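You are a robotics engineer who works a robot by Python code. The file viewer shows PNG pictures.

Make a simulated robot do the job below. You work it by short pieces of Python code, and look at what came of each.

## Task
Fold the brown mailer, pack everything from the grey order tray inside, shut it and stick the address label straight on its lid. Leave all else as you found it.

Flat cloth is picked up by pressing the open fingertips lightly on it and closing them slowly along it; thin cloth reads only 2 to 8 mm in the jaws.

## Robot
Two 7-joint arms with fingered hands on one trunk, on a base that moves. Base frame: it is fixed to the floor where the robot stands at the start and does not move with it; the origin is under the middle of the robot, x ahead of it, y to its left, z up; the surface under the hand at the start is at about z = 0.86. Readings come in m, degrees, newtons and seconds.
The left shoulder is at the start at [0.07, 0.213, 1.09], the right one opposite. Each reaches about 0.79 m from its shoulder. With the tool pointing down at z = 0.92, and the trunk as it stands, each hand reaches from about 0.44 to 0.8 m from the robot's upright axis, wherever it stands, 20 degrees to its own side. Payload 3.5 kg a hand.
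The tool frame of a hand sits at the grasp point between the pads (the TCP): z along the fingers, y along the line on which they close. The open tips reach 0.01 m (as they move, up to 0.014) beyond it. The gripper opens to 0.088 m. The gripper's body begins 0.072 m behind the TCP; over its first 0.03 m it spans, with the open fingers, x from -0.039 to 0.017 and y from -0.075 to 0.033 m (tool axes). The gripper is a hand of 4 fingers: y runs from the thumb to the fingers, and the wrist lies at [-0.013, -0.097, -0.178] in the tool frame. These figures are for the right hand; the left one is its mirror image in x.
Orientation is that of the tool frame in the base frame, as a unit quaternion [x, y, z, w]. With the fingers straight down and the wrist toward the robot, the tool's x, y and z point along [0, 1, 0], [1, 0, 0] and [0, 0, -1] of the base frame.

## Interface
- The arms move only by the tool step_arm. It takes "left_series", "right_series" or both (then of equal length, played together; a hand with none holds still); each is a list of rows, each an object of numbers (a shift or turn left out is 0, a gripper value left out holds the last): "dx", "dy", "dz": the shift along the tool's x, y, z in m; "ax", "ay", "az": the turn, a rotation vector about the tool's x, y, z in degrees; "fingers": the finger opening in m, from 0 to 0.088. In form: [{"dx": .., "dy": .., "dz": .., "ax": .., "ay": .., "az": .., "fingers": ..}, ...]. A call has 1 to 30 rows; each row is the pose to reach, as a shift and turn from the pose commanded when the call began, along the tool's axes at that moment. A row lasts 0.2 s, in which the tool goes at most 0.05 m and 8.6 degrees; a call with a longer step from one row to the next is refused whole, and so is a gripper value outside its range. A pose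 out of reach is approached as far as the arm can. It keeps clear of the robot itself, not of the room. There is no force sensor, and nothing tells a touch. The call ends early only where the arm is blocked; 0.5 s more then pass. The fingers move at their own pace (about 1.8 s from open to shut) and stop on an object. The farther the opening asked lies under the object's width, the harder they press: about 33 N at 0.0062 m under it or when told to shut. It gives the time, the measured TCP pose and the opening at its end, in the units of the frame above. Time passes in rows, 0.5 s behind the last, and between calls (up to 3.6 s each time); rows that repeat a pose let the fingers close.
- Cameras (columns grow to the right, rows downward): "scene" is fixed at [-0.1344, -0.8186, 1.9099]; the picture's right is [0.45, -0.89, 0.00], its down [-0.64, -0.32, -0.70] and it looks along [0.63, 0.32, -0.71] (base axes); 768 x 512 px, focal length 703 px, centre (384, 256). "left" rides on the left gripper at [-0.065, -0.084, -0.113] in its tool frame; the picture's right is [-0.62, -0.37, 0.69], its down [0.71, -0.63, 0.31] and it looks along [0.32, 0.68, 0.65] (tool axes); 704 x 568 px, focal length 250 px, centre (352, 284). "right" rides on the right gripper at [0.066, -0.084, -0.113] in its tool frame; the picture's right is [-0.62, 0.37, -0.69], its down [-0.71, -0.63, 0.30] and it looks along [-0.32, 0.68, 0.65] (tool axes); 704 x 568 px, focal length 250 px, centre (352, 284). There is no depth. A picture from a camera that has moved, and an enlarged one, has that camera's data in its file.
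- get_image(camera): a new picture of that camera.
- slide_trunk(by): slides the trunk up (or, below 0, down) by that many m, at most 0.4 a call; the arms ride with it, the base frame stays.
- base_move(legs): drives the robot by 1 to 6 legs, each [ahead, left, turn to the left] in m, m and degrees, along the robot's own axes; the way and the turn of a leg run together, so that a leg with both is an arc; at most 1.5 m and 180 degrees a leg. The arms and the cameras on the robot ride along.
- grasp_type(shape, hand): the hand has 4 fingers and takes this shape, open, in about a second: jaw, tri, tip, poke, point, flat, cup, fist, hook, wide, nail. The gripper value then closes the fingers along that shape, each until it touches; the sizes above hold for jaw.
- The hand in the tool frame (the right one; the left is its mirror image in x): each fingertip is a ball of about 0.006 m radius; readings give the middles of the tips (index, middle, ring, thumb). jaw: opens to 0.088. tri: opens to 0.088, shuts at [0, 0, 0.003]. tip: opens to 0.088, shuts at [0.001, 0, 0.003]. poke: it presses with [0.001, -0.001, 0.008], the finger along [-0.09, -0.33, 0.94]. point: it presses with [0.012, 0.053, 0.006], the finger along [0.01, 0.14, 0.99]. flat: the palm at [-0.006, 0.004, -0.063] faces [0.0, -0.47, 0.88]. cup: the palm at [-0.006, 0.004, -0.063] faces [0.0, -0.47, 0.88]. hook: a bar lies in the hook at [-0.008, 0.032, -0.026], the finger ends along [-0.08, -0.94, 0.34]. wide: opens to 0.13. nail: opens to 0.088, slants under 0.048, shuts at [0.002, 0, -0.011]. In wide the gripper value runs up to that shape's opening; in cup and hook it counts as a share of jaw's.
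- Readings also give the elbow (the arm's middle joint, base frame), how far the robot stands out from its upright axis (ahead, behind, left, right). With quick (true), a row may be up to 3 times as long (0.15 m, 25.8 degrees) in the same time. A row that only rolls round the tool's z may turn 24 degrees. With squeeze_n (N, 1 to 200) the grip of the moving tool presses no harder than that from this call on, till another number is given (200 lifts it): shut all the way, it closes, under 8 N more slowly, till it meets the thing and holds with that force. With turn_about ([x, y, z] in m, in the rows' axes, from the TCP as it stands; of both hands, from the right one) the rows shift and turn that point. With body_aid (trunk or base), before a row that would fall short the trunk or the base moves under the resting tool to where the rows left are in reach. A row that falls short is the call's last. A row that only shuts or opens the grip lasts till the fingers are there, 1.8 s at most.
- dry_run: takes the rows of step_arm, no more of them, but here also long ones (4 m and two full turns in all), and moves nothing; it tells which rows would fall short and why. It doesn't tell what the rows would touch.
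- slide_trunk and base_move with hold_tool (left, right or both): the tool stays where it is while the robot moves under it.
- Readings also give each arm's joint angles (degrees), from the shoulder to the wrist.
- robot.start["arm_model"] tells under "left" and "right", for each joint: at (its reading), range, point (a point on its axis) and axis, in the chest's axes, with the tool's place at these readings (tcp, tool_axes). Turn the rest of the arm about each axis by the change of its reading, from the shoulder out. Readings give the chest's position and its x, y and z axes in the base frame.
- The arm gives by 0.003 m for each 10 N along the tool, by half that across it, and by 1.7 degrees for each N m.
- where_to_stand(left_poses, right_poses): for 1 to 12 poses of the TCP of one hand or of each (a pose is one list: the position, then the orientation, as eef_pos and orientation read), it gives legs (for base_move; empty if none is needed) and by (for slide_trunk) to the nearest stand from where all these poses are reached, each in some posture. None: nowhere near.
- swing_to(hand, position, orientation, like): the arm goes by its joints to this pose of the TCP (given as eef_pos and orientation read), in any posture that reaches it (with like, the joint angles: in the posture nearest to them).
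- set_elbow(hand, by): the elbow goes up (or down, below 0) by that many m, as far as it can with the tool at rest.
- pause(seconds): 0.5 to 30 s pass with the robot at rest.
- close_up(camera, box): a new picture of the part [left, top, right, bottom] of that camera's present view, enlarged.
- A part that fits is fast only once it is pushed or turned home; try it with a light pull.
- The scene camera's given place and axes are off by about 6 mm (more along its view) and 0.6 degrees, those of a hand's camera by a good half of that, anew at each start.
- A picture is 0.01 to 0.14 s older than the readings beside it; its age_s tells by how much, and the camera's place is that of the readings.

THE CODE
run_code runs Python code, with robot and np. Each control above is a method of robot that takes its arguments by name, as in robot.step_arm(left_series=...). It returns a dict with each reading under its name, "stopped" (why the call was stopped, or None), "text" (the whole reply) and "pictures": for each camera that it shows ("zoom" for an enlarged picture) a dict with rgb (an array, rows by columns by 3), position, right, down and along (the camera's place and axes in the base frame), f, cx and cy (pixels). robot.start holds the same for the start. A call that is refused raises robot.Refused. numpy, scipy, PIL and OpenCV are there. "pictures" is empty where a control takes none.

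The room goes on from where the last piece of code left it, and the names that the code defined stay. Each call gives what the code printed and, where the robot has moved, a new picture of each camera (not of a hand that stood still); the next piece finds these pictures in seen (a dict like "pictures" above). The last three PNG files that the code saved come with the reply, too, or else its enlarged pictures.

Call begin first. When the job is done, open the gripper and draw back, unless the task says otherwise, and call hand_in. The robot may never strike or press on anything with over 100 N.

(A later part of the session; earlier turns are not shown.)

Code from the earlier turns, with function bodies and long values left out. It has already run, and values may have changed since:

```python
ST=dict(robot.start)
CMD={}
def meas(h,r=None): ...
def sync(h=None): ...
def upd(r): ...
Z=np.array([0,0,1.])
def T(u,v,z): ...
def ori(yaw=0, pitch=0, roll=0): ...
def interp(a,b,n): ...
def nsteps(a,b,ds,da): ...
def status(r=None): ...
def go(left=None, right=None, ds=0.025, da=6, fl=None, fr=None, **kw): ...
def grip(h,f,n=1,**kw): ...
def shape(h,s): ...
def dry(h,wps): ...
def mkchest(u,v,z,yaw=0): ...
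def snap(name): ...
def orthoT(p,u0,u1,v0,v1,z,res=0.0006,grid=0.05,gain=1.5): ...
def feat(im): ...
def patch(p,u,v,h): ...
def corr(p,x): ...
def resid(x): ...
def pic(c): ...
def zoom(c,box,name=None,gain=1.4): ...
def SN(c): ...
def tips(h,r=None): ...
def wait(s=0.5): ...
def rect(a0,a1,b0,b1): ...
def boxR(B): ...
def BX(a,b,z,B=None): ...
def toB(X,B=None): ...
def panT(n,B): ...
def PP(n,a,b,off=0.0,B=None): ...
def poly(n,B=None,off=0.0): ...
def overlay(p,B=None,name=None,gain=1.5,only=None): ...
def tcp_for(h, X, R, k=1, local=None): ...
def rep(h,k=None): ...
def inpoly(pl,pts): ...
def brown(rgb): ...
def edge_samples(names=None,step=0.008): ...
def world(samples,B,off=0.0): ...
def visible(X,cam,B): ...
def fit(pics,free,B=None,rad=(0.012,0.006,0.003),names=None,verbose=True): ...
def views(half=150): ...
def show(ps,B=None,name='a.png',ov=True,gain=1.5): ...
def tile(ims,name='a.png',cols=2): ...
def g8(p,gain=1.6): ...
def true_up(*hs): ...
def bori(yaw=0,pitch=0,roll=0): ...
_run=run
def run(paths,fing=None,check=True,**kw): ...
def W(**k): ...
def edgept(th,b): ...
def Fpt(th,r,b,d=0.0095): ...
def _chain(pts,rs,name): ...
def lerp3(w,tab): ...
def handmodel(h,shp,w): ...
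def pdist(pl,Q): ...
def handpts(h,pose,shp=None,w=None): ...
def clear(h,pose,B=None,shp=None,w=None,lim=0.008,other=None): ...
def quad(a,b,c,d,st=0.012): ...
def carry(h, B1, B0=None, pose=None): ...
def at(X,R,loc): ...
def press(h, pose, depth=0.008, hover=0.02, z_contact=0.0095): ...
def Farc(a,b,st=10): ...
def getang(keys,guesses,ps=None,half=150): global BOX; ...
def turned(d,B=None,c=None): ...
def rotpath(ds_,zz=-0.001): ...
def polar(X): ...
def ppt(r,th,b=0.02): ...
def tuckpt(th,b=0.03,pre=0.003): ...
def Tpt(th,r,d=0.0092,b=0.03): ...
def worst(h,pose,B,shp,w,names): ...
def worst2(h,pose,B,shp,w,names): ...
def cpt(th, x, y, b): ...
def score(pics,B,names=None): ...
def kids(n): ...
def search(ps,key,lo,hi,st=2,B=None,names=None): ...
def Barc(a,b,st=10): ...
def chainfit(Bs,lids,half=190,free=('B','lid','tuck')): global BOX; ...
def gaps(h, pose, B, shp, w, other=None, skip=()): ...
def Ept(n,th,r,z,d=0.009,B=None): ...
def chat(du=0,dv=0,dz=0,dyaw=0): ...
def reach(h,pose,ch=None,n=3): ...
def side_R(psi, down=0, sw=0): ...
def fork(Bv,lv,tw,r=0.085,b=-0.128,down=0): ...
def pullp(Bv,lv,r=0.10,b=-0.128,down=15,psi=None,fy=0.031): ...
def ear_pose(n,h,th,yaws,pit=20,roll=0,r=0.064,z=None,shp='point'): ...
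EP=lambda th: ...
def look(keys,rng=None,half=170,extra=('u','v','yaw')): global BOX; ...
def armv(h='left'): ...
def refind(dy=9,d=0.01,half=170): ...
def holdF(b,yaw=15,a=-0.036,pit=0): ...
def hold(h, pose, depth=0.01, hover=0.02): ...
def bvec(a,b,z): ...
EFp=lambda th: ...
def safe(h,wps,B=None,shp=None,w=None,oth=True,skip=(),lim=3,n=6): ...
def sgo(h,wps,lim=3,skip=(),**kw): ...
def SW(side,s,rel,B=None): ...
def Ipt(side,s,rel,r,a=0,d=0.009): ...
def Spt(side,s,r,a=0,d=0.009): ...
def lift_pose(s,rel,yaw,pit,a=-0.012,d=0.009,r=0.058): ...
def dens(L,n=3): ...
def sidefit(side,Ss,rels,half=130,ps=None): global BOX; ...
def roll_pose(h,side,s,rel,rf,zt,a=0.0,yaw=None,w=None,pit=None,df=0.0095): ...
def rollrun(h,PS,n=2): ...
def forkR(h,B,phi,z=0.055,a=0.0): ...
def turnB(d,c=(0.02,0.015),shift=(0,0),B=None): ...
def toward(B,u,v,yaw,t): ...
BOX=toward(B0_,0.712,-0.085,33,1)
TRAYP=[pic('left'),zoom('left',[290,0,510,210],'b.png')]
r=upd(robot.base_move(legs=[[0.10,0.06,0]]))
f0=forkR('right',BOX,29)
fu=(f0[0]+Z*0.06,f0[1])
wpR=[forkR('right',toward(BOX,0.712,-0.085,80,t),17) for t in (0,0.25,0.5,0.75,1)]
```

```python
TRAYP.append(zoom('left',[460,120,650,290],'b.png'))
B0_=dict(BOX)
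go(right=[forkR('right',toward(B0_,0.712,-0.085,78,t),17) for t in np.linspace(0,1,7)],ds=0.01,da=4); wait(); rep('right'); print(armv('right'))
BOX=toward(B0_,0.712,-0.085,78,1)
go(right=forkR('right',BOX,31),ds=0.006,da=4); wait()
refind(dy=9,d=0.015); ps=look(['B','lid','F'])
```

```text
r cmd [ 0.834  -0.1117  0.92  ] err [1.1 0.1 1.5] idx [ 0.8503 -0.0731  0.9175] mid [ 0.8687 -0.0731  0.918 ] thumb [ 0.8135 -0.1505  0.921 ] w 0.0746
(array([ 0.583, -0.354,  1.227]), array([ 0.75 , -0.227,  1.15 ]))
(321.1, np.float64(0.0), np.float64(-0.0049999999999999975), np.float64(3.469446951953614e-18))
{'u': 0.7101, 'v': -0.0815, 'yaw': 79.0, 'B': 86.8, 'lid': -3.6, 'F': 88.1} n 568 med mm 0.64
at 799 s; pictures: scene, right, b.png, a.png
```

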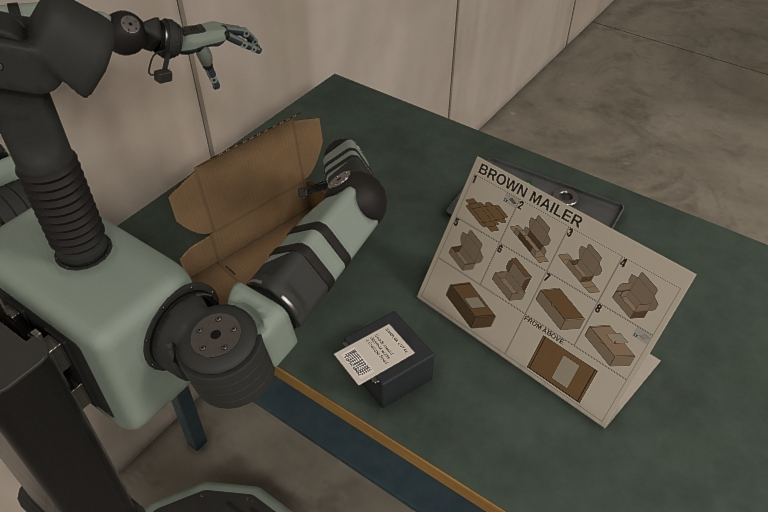

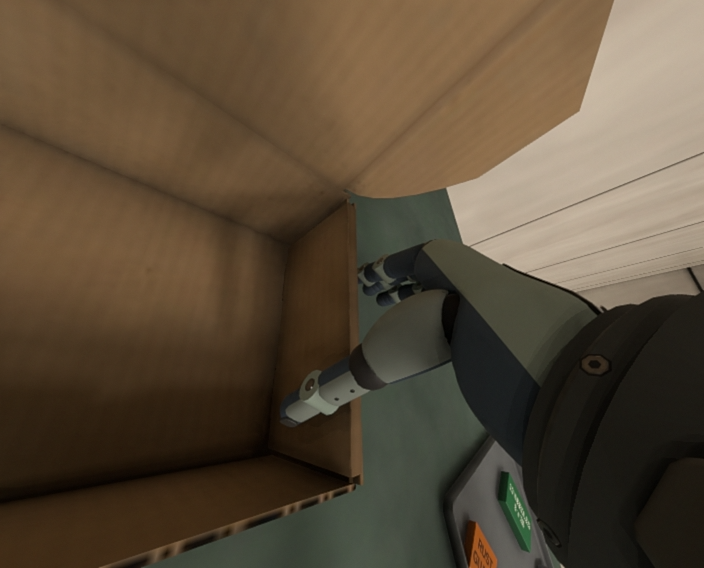

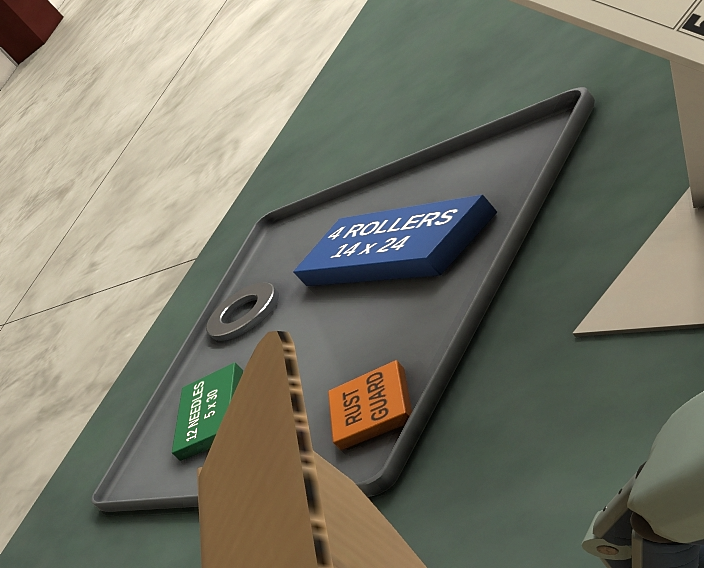

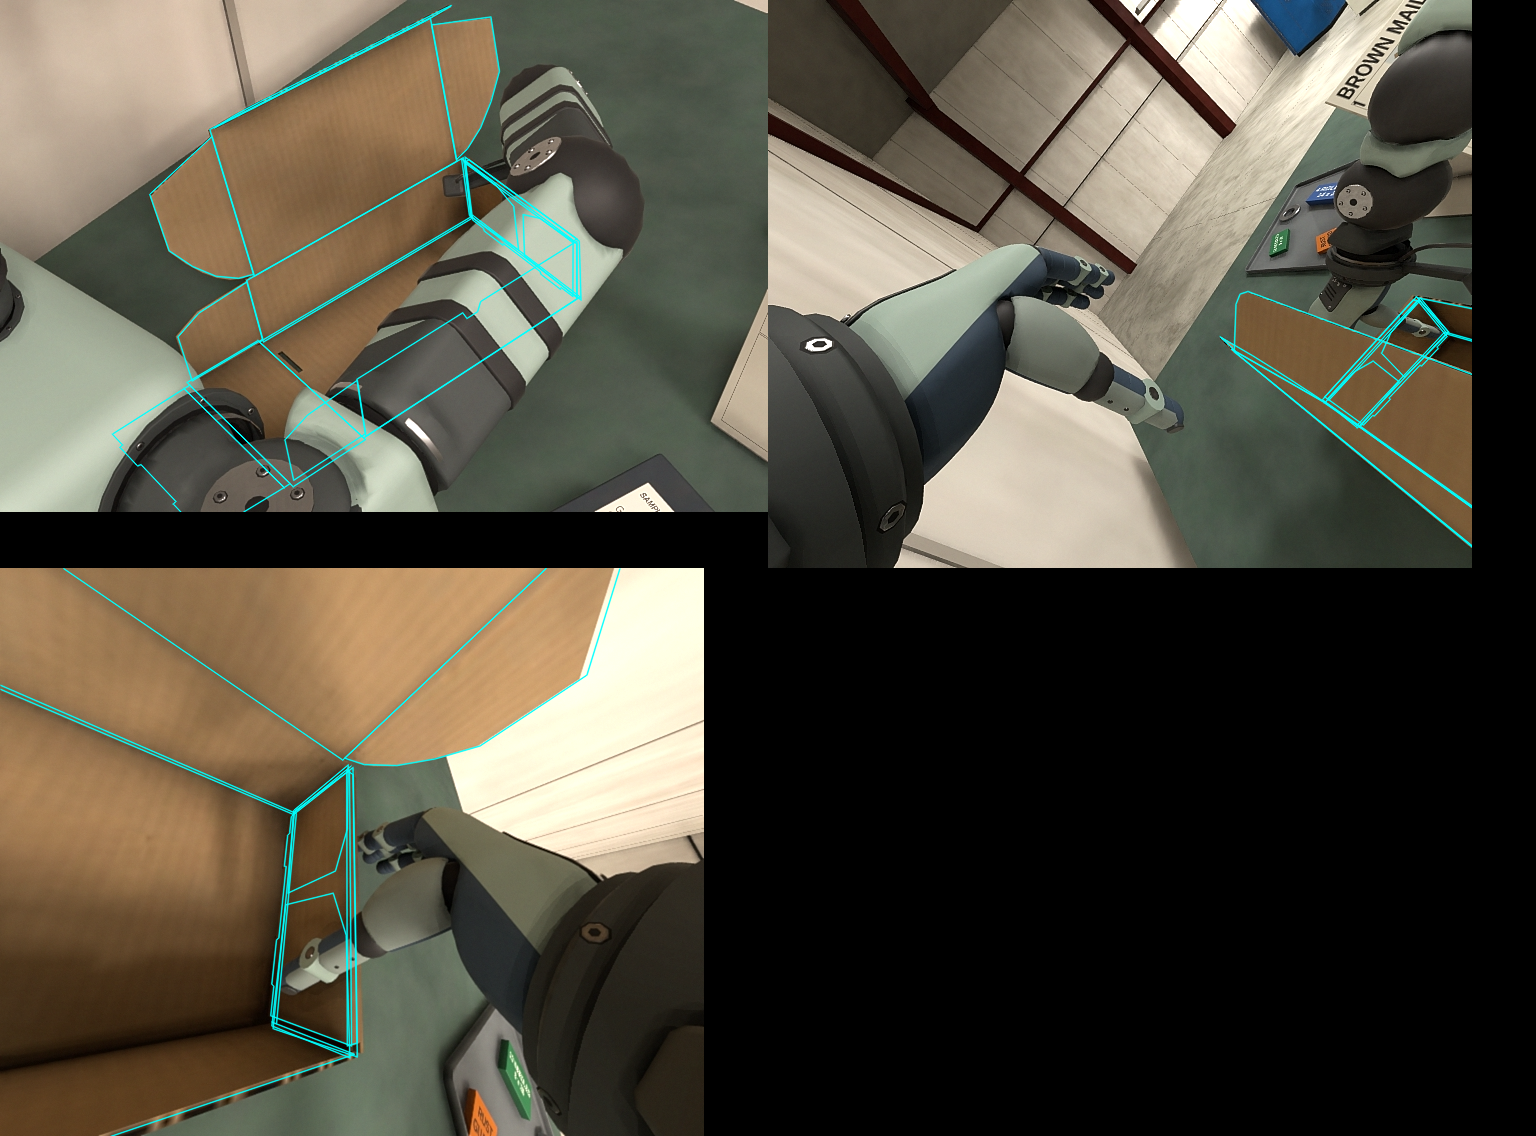

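```python
print(sgo('right',[(CMD['right'][0]+Z*0.06,None),(T(0.80,-0.19,1.02),ori(55,0))],lim=3))
r=upd(robot.base_move(legs=[[-0.17,0,0]])); print(r['stopped'],r['robot x, y, heading']); sync(); status(); print(armv())
def holdF(h,b,yaw=15,a=-0.036,pit=0):
    m=1 if h=='left' else -1; return at(BX(a,b,0.006),bori(m*yaw,pit),np.array([m*0.009,0.037,0.003]))
EB=[(-15,-150),(45,-122),(90,-98),(135,-81)]; EP=lambda th: ear_pose('eBL','left',th,EB,22)
EF=[(-20,-40),(20,-52),(90,-80),(135,-97)]; EFp=lambda th: ear_pose('eFL','right',th,EF,22)
hpR=holdF('right',0.0,16); hpL=at(BX(0.05,0.187,0.006),bori(-158),np.array([0.009,0.037,0.003]))
for du,dv,dy in ((0,0,0),(0,0.05,0),(0,0.09,-4)):
    ch=chat(du,dv,0,dy); print(du,dv,dy,'R hold',reach('right',hpR,ch),[reach('left',EP(t),ch) for t in (-15,45,90,130)])
    print('     L hold',reach('left',hpL,ch),[reach('right',EFp(t),ch) for t in (-15,45,90,130)])
```

```text
(9, 'thumbtip-IR')
None [0.0225, -0.1812, -9.3]
L T [0.5924 0.0398 1.2295] err [0. 0. 0.] deg 0.0 w 0.0876 q [170.3, 50.7, 19.3, 118.1, 13.7, 0.3, -49.6] elb [0.19 0.26 1.39]
R T [ 0.63   -0.1944  1.021 ] err [0. 0. 0.] deg 0.0 w 0.082 q [114.6, 18.7, 56.8, 82.5, 29.6, -16.7, -68.8] elb [ 0.38 -0.46  1.31]
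(array([0.185, 0.264, 1.393]), array([0.379, 0.157, 1.364]))
0 0 0 R hold (21, [0.41, -0.36, 1.18]) [(58, [0.29, 0.29, 1.18]), (33, [0.3, 0.28, 1.22]), (26, [0.35, 0.23, 1.21]), (31, [0.41, 0.08, 1.27])]
     L hold (47, [0.35, 0.21, 1.29]) [(26, [0.41, -0.42, 1.23]), (34, [0.37, -0.44, 1.07]), (20, [0.37, -0.34, 1.06]), (19, [0.36, -0.34, 1.05])]
0 0.05 0 R hold (29, [0.41, -0.35, 1.19]) [(51, [0.33, 0.3, 1.21]), (32, [0.37, 0.24, 1.24]), (27, [0.41, 0.12, 1.27]), (34, [0.4, 0.18, 1.22])]
     L hold (45, [0.34, 0.29, 1.22]) [(22, [0.35, -0.52, 1.16]), (27, [0.41, -0.39, 1.17]), (26, [0.37, -0.38, 1.06]), (0, [0.38, -0.2, 1.18])]
0 0.09 -4 R hold (27, [0.4, -0.32, 1.17]) [(52, [0.35, 0.33, 1.21]), (27, [0.36, 0.32, 1.21]), (25, [0.41, 0.24, 1.21]), (35, [0.43, 0.19, 1.2])]
     L hold (40, [0.39, 0.26, 1.29]) [(26, [0.38, -0.41, 1.23]), (26, [0.36, -0.42, 1.13]), (31, [0.37, -0.35, 1.08]), (23, [0.35, -0.34, 1.05])]
at 803 s; pictures: scene, right, left
```

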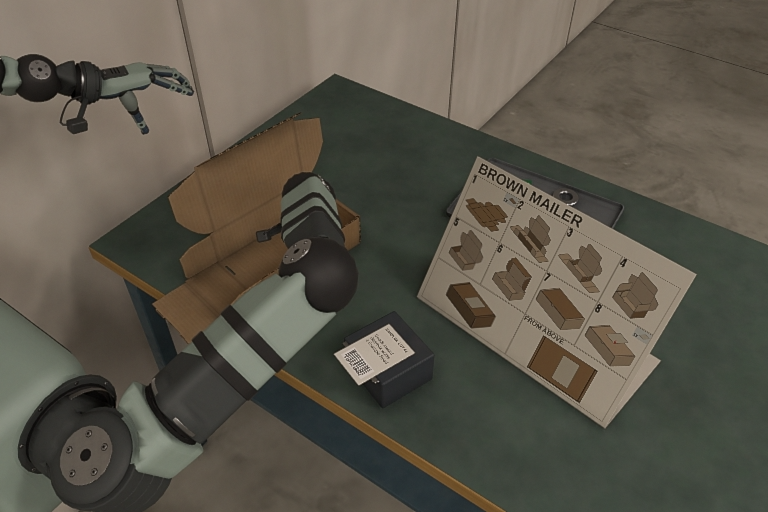

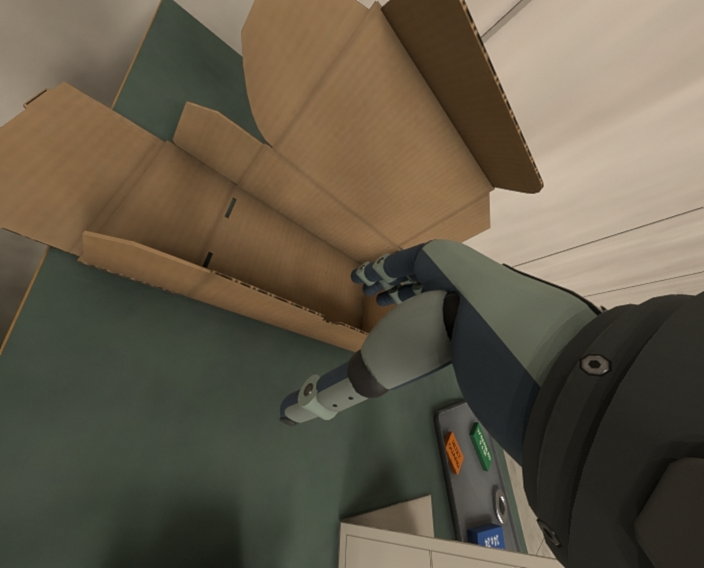

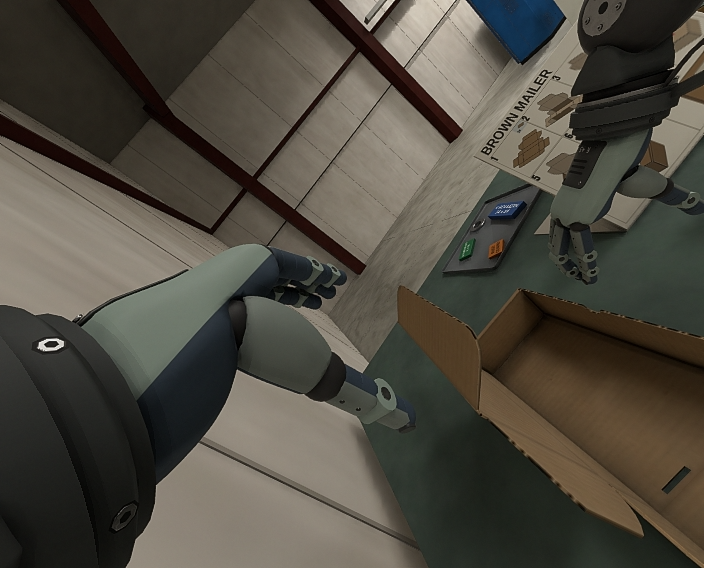

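```python
r=upd(robot.base_move(legs=[[0.01,-0.04,0]],hold_tool='right')); print(r['stopped'],r['robot x, y, heading']); sync()
shape('left','point'); sync('left'); grip('right',0.06)
ps=look(['B','lid','F','eBL','eFL'])
def wallv():
    e,f=armv('left'); return max(e[1]+0.066,f[1]+0.048)
def gol(wps,ds=0.025,da=6,chunk=4,lim=0.315,**kw):
    # left arm in short calls, raising the elbow when it nears the wall
    cur=CMD['left']; rows=[]
    for wp in (wps if isinstance(wps,list) else [wps]):
        wp=(cur[0] if wp[0] is None else wp[0],cur[1] if wp[1] is None else wp[1]); rows+=interp(cur,wp,nsteps(cur,wp,ds,da)); cur=wp
    t=dry('left',[rows[i] for i in sorted(set(np.linspace(0,len(rows)-1,min(len(rows),30)).round().astype(int)))])
    if 'short' in t: raise RuntimeError(t)
    mx=0
    for s in range(0,len(rows),chunk):
        if wallv()>lim:
            v0=wallv(); upd(robot.set_elbow(hand='left',by=0.04)); print('elbow up',round(v0,3),round(wallv(),3))
            if wallv()>0.335: raise RuntimeError('near wall')
        _run({'left':rows[s:s+chunk]},None,**kw); mx=max(mx,wallv())
    return round(mx,3)
hpR=holdF('right',0.0,16)
print(sgo('right',[(hpR[0]+Z*0.10,hpR[1]),(hpR[0]+Z*0.025,hpR[1])],lim=2)); hold('right',hpR,hover=0.015)
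EB=[(-20,-140),(45,-120),(90,-98),(135,-82)]
p1=EP(-22); p0=(p1[0]+Z*0.04,p1[1])
w=[(T(0.55,0.09,1.18),ori(-40,25)),(T(0.50,0.09,1.02),p0[1]),p0]
print(safe('left',w,lim=8),wallv()); print(gol(w)); true_up('left'); print(safe('left',p1)); print(gol(p1,ds=0.012)); wait(); rep('left')
```

```text
None [0.0239, -0.2227, -9.4]
{'u': 0.7099, 'v': -0.0835, 'yaw': 79.2, 'B': 83.6, 'lid': 0.5, 'F': 89.2, 'eBL': -0.5, 'eFL': -1.3} n 1091 med mm 0.81
(9, 'thumbbase-F')
r cmd [ 0.6784 -0.1478  0.862 ] err [2.2 2.  7.9] idx [ 0.6917 -0.1126  0.8675] mid [ 0.7046 -0.1189  0.869 ] thumb [ 0.6635 -0.1794  0.8661] w 0.0593
(14, 'idxtip-eBL') 0.28900000000000003
elbow up 0.352 0.352
Traceback (most recent call last):
  File "code138", line 25, in <module>
    print(safe('left',w,lim=8),wallv()); print(gol(w)); true_up('left'); print(safe('left',p1)); print(gol(p1,ds=0.012)); wait(); rep('left')
                                               ~~~^^^
  File "code138", line 17, in gol
    if wallv()>0.335: raise RuntimeError('near wall')
                      ^^^^^^^^^^^^^^^^^^^^^^^^^^^^^^^
RuntimeError: near wall
at 819 s; pictures: scene, right, left, a.png
```

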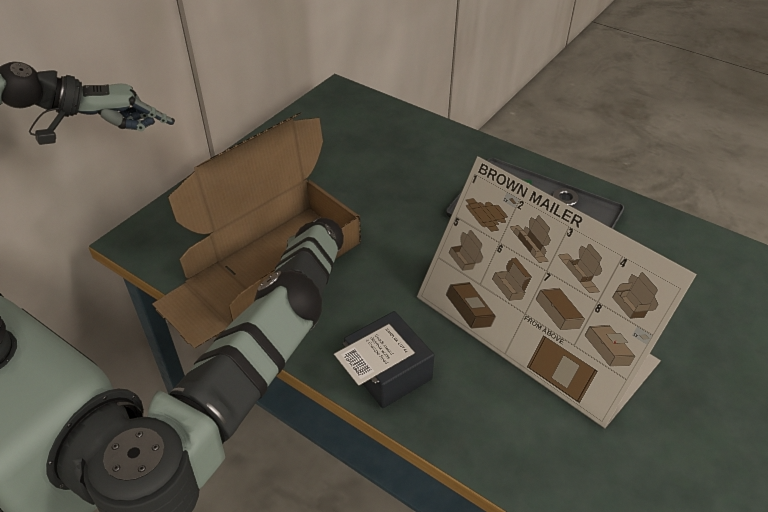

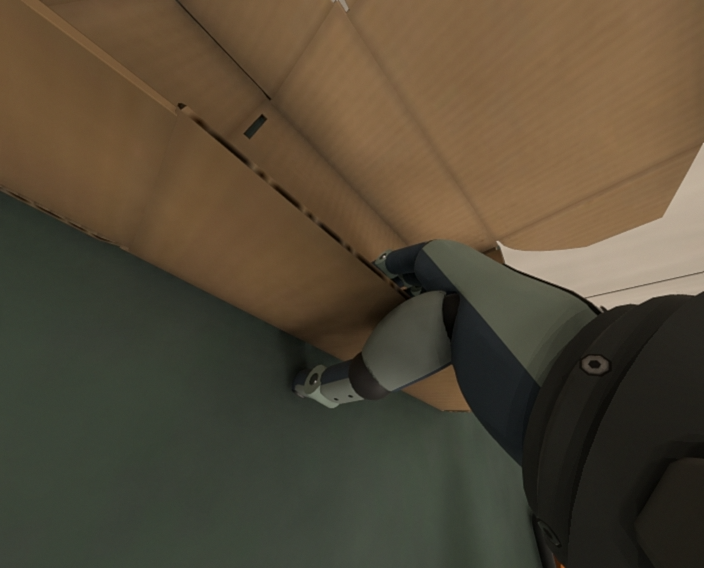

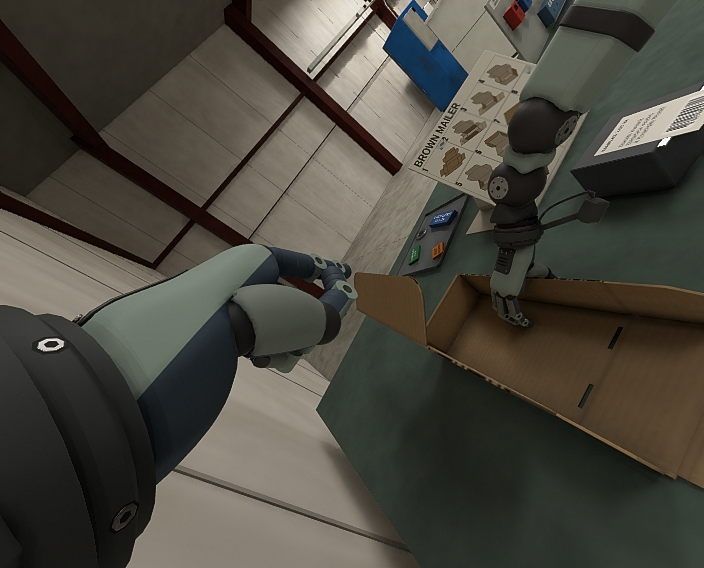

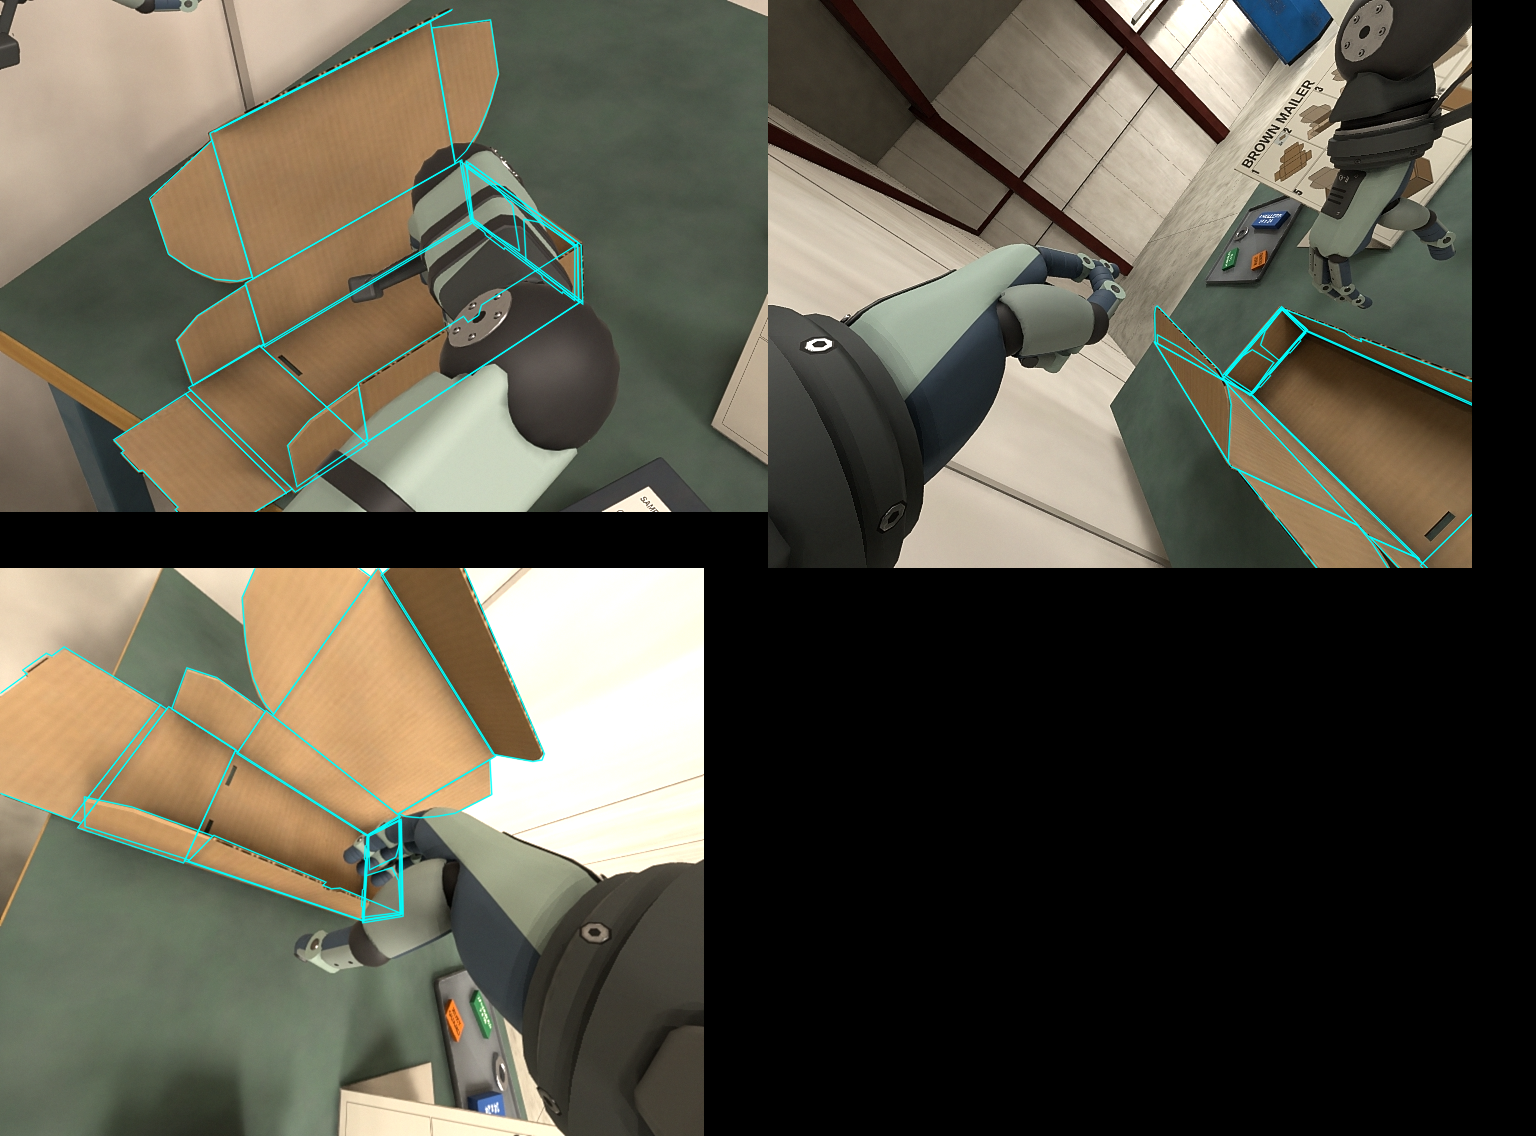

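```python
status(); print(armv(),ST['stands out'],ST['stopped']); print(ST['text'][-300:])
r=upd(robot.base_move(legs=[[0.0,-0.10,0]],hold_tool='right')); print(r['stopped'],r['robot x, y, heading']); sync('left'); status(); print(armv(),wallv())
```

```text
L T [0.5597 0.0717 1.1898] err [-0.4 -0.3 -0.1] deg 0.4 w 0.0 q [170.2, 77.4, 28.8, 113.2, 35.7, -17.5, -77.7] elb [0.17 0.29 1.28]
R T [ 0.6797 -0.1443  0.8722] err [ 1.2  3.5 10.1] deg 1.7 w 0.0598 q [87.8, -6.8, 47.6, 38.7, 14.3, -28.0, -76.5] elb [ 0.42 -0.37  1.17]
(array([0.169, 0.286, 1.28 ]), array([0.369, 0.202, 1.335])) [0.673, 0.265, 0.569, 0.271] None

right_elbow: [0.3555, -0.4325, 1.1735]
trunk travel left (down, up): [-0.77, 0.07]
robot x, y, heading: [0.0239, -0.2227, -9.4]
stands out: [0.673, 0.265, 0.569, 0.271]
chest position: [0.0255, -0.2184, 1.2079]
chest axes: [[0.987, -0.1609, 0.0004], [0.1609, 0.987, -0.0007], [-0.0003, 0.0008, 1.0]]
None [0.0192, -0.2579, -9.5]
L T [0.56   0.0304 1.1904] err [0. 0. 0.] deg 0.0 w 0.0 q [170.1, 77.4, 28.7, 113.1, 35.5, -17.5, -77.7] elb [0.17 0.24 1.28]
R T [ 0.68   -0.1443  0.8718] err [1.5 3.5 9.8] deg 1.5 w 0.0588 q [80.3, -19.4, 40.7, 15.8, 12.9, -38.2, -71.7] elb [ 0.39 -0.35  1.14]
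(array([0.167, 0.247, 1.278]), array([0.367, 0.163, 1.333])) 0.313
at 820 s; pictures: scene, left
```

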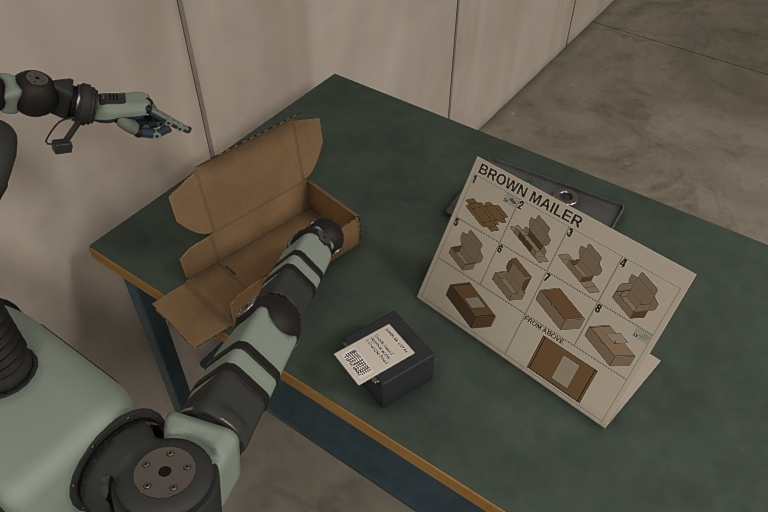

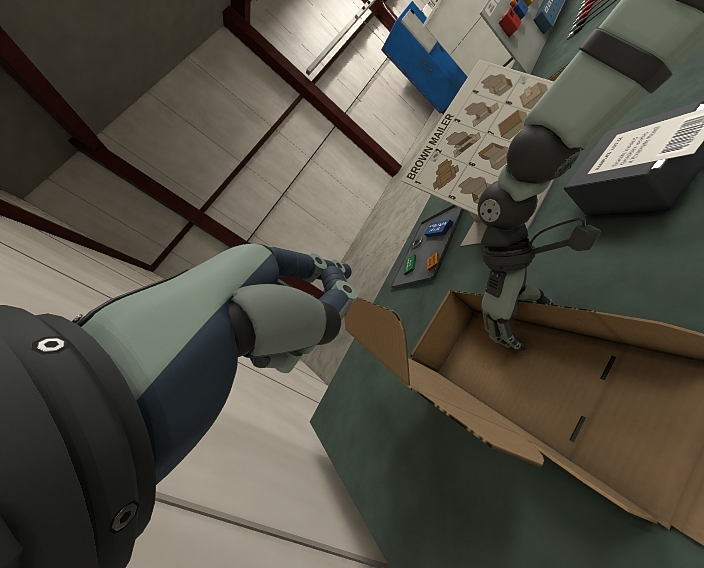

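```python
p1=EP(-22); p0=(p1[0]+Z*0.04,p1[1])
w=[(T(0.51,0.07,1.12),ori(-45,22)),(T(0.48,0.08,1.00),p0[1]),p0]
print(safe('left',w,lim=8)); print(gol(w,lim=0.33)); true_up('left'); print(safe('left',p1)); print(gol(p1,ds=0.012,lim=0.33)); wait(); rep('left')
othR=handpts('right',meas('right')); skL=('idxtip-eBL','idxtip-eFL','idxtip-SL','idxtip-base','idxtip-table','idxtip-spL','idxtip-IL')
g=[gaps('left',EP(th),W(eBL=max(th,0)),'point',0,other=othR,skip=skL) for th in (0,30,60,90,110,120,130)]; print(g); assert min(g)[0]>=2
print(gol([EP(th) for th in range(-5,61,13)],ds=0.008,chunk=8,lim=0.33)); wait(); rep('left')
ps=look(['B','lid','eBL'],{'eBL':(20,80)})
```

```text
(11, 'idxtip-eBL')
0.324
(3, 'idxtip-table')
0.306
l cmd [0.5405 0.1057 0.8519] err [ 1.2  1.9 -1.4] idx [0.5555 0.0606 0.8676] mid [0.537  0.1321 0.8931] thumb [0.5367 0.0861 0.8807] w 0.0
[(6, 'idx-eBL'), (8, 'idx-eBL'), (9, 'idx-eBL'), (10, 'idx-eBL'), (9, 'idx-eBL'), (9, 'idx-eBL'), (9, 'idx-eBL')]
0.31
l cmd [0.5227 0.0102 0.8654] err [ 1.   2.6 -1.9] idx [ 0.5574 -0.0243  0.8826] mid [0.5084 0.0326 0.9061] thumb [ 0.5291 -0.0086  0.8937] w 0.0
{'u': 0.7134, 'v': -0.075, 'yaw': 78.6, 'B': 83.5, 'lid': 0.5, 'eBL': 61.3} n 890 med mm 0.88
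at 836 s; pictures: scene, right, left, a.png
```

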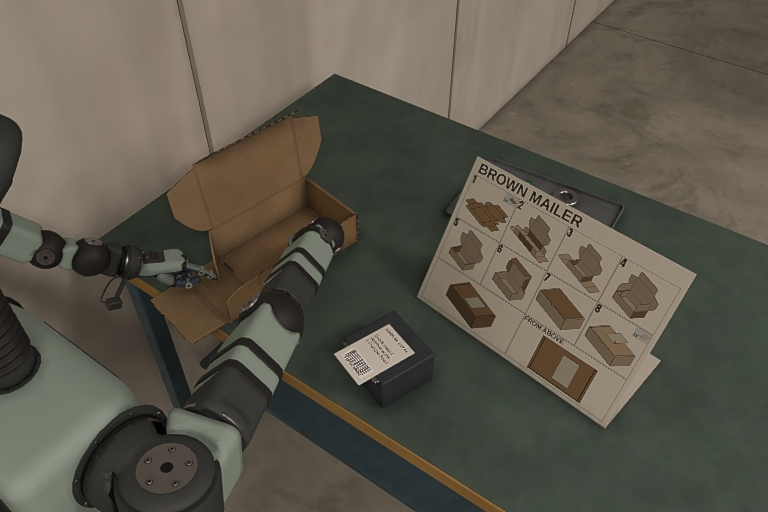

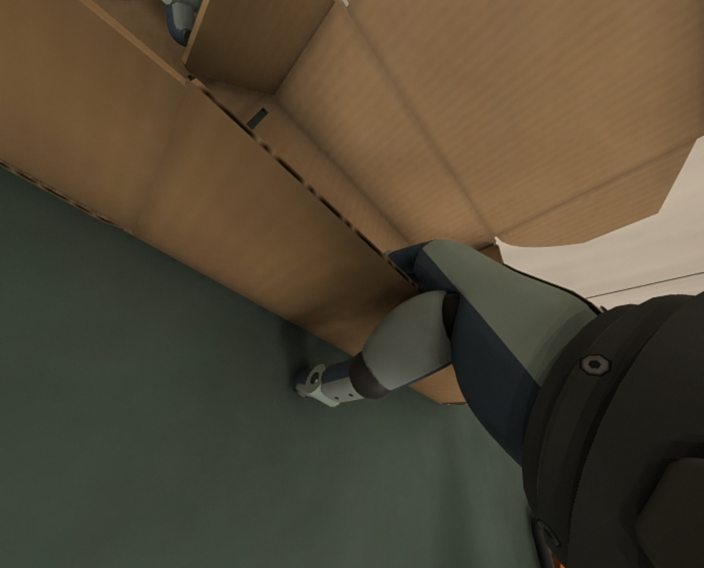

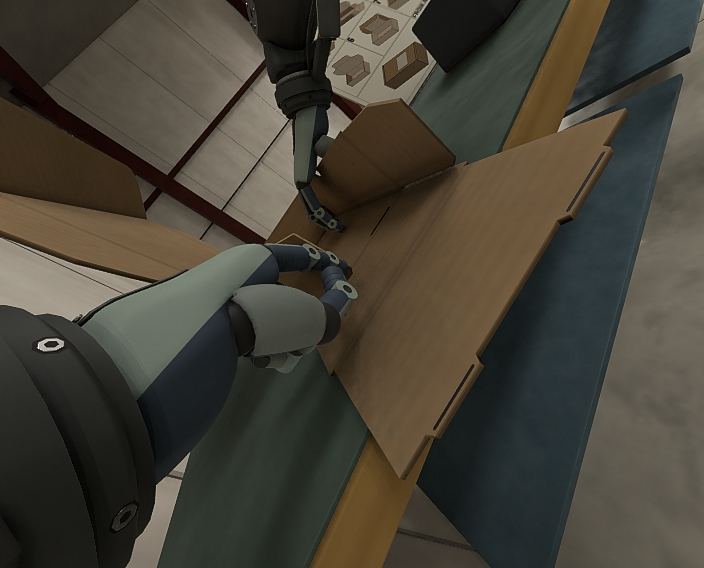

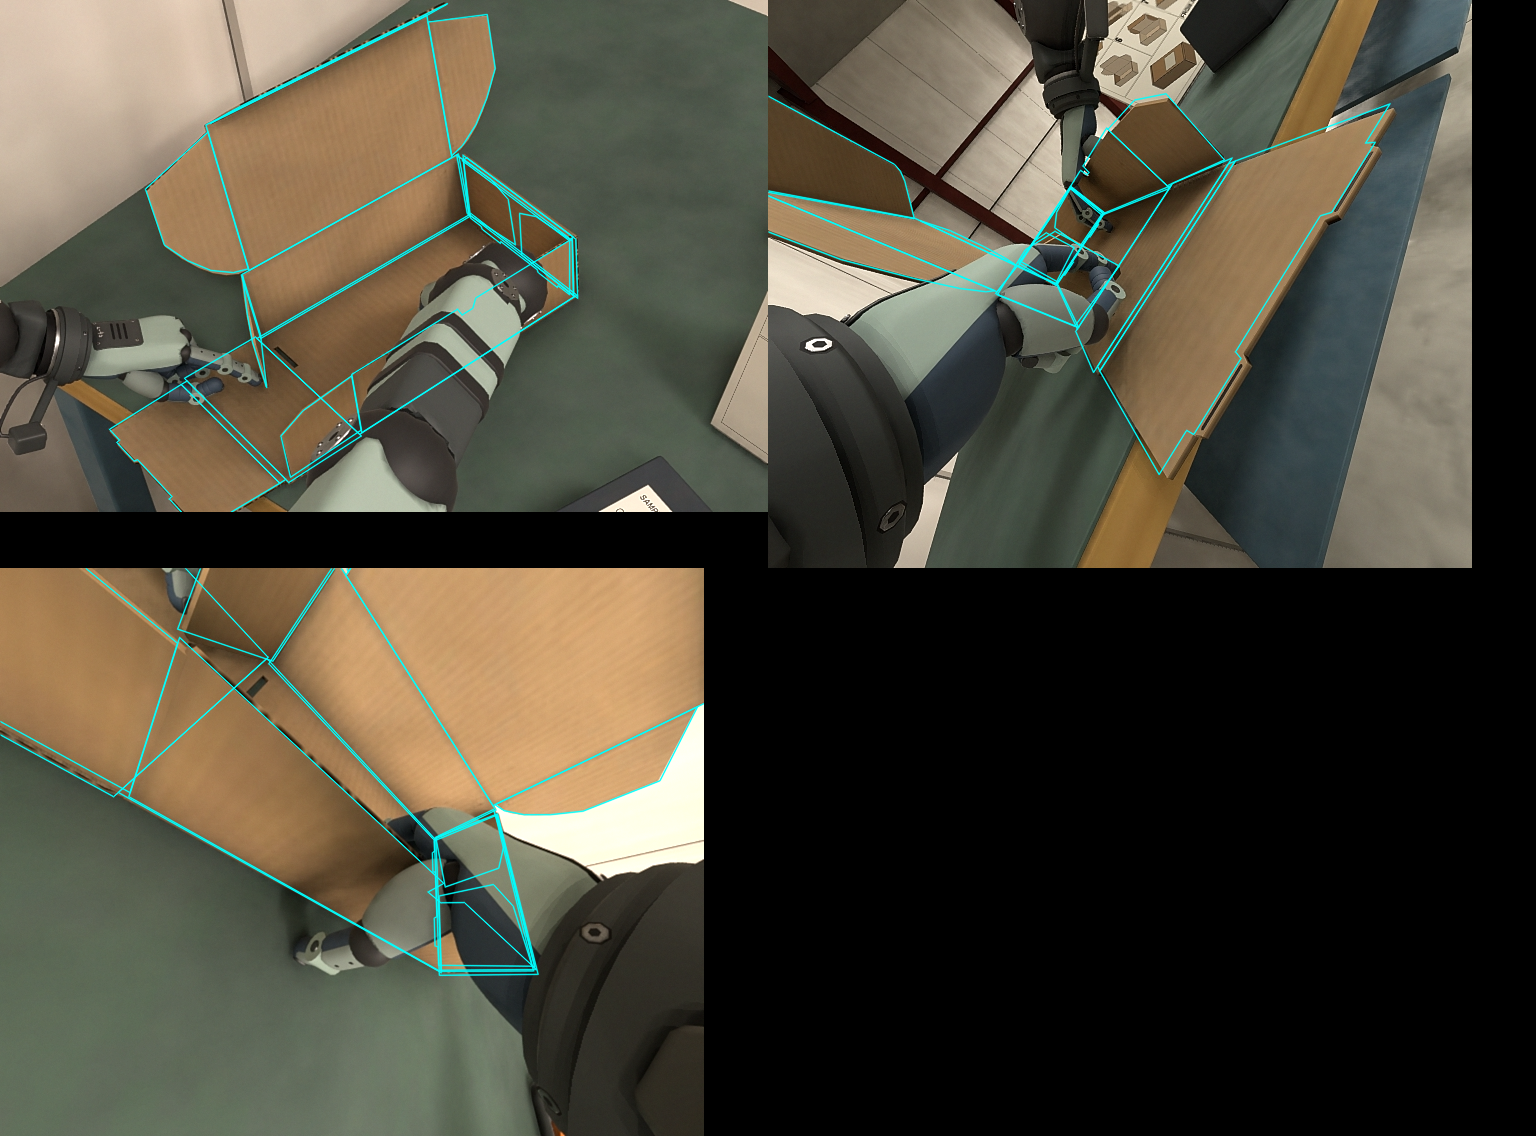

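```python
rep('right')
print(gol([EP(th) for th in (72,85,98,108,116,123,130)],ds=0.007,chunk=12,lim=0.33)); wait(); rep('left')
p130=views(100)
print(gol([EP(th) for th in (120,105,90,75,62)],ds=0.012,chunk=12,lim=0.33))
print(gol((CMD['left'][0]+bvec(0.03,0.05,0.06),None),lim=0.33)); wait()
ps=look(['B','lid','F','eBL','eFL'],{'eBL':(60,110)}); rep('right')
```

```text
r cmd [ 0.6784 -0.1478  0.862 ] err [ 6.7  4.7 10.3] idx [ 0.697  -0.1079  0.8707] mid [ 0.71   -0.1149  0.8706] thumb [ 0.6687 -0.1756  0.8678] w 0.0616
0.275
l cmd [ 0.5862 -0.017   0.8674] err [ 1.9  1.4 -1.3] idx [ 0.636  -0.0328  0.8878] mid [ 0.5652 -0.0054  0.9087] thumb [ 0.6029 -0.0319  0.8963] w 0.0
0.308
0.323
{'u': 0.7127, 'v': -0.0748, 'yaw': 78.8, 'B': 85.8, 'lid': -2.7, 'F': 90.5, 'eBL': 90.6, 'eFL': -0.4} n 1025 med mm 0.72
r cmd [ 0.6784 -0.1478  0.862 ] err [6.6 4.6 9.4] idx [ 0.6969 -0.108   0.8698] mid [ 0.7091 -0.1152  0.8697] thumb [ 0.6686 -0.1757  0.8668] w 0.0619
at 844 s; pictures: scene, left, a.png
```

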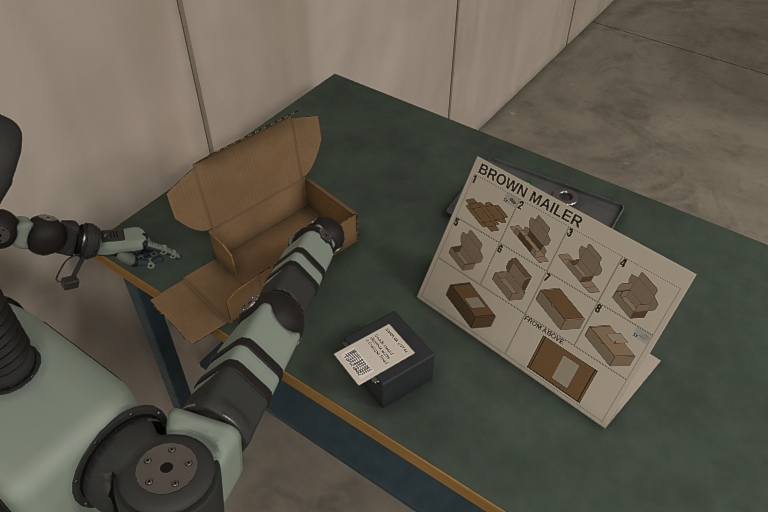

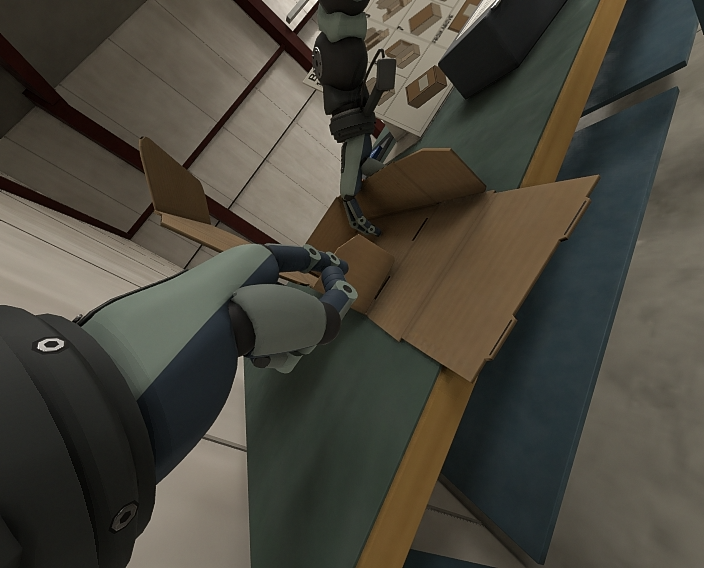

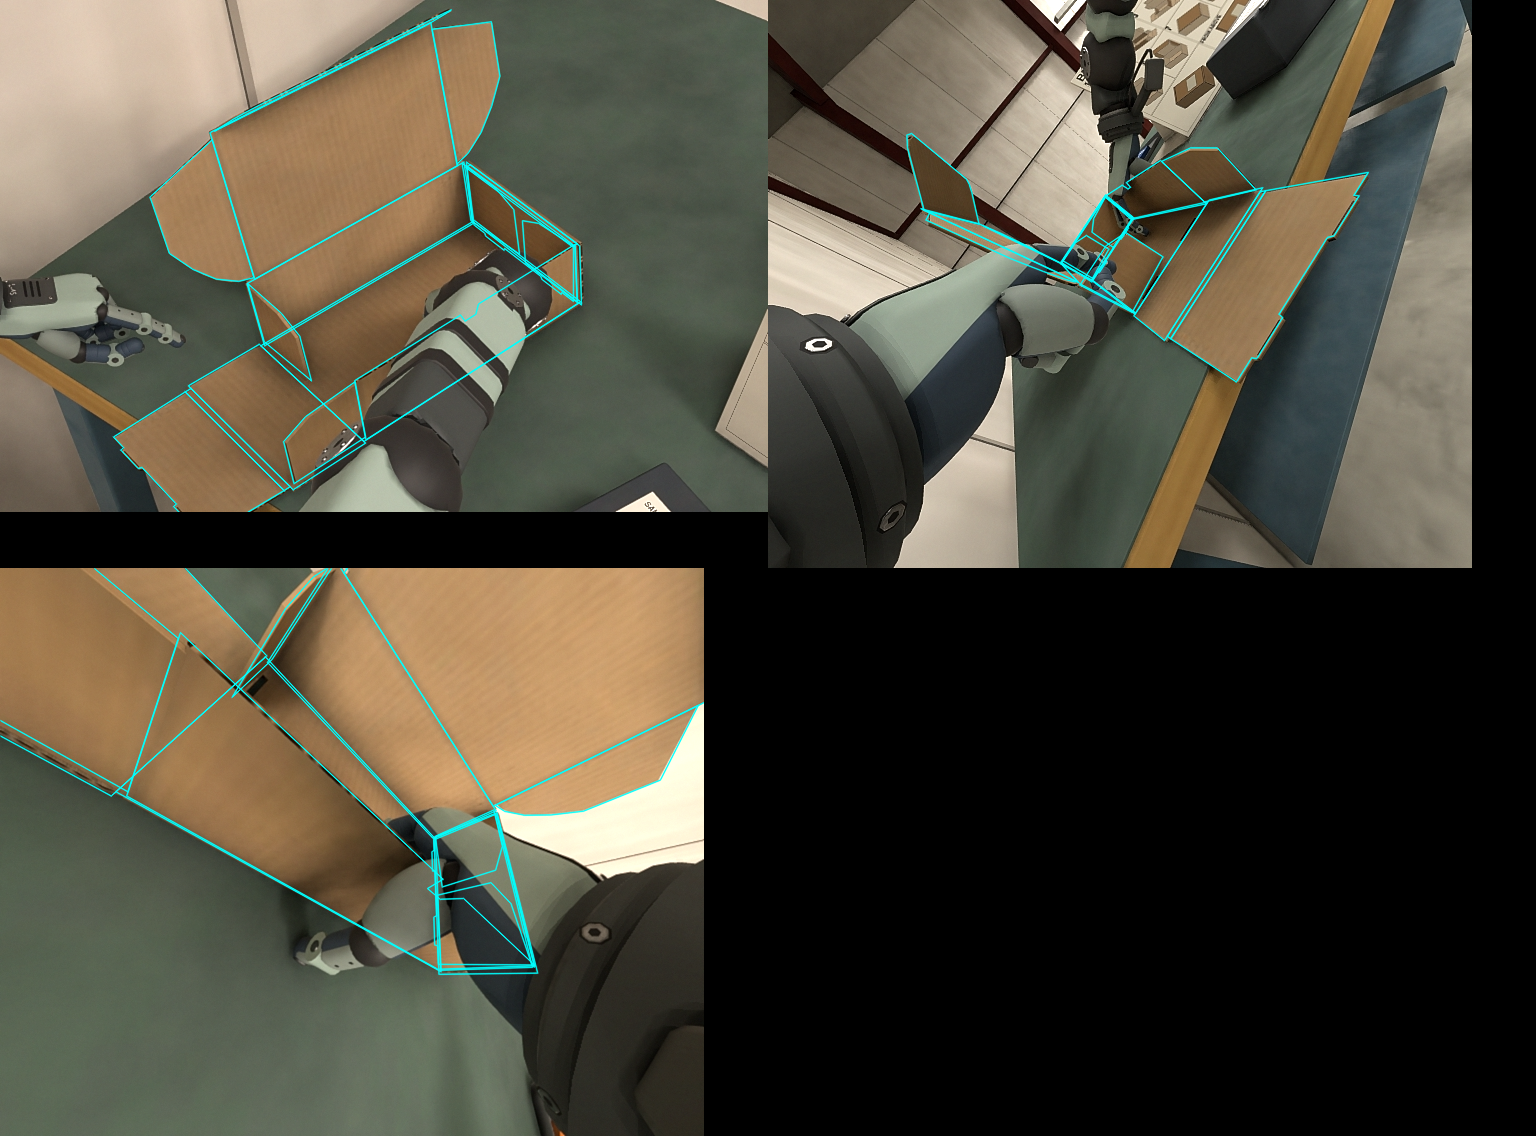

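```python
go(right=(meas('right')[0]+Z*0.03,None),ds=0.012); wait(); sync('right')
go(right=(CMD['right'][0]+Z*0.065,None)); print(sgo('right',(T(0.57,-0.19,1.0),bori(-40,10))))
shape('right','point'); shape('left','jaw'); sync(); grip('left',0.06)
hpL=at(BX(0.05,0.187,0.006),bori(-156),np.array([0.009,0.037,0.003]))
w=[(hpL[0]+bvec(0.02,0.025,0.035),hpL[1]),(hpL[0]+Z*0.014,hpL[1])]
print(safe('left',w,lim=2)); print(gol(w,lim=0.33))
r=upd(robot.base_move(legs=[[0.0,0.05,0]],hold_tool='both')); print(r['stopped'],r['robot x, y, heading'],wallv()); sync()
ps=look([]); hpL=at(BX(0.05,0.187,0.006),bori(-156),np.array([0.009,0.037,0.003]))
hold('left',hpL,hover=0.012); print(wallv())
p1=EFp(-18); p0=(p1[0]+bvec(-0.01,0.01,0.05),p1[1]); print(dry('right',[p0,p1]+[EFp(t) for t in (20,60,100,130)]))
```

```text
(30, '')
(4, 'palm-wL')
0.322
None [0.0269, -0.211, -9.4] 0.316
{'u': 0.7129, 'v': -0.0746, 'yaw': 78.7} n 913 med mm 0.97
l cmd [0.5225 0.0452 0.862 ] err [ 1.4 -1.8  8.9] idx [0.5264 0.0086 0.8676] mid [0.5404 0.0105 0.8691] thumb [0.5151 0.08   0.868 ] w 0.0581
0.315
every row is in reach
at 863 s; pictures: scene, right, left, a.png
```

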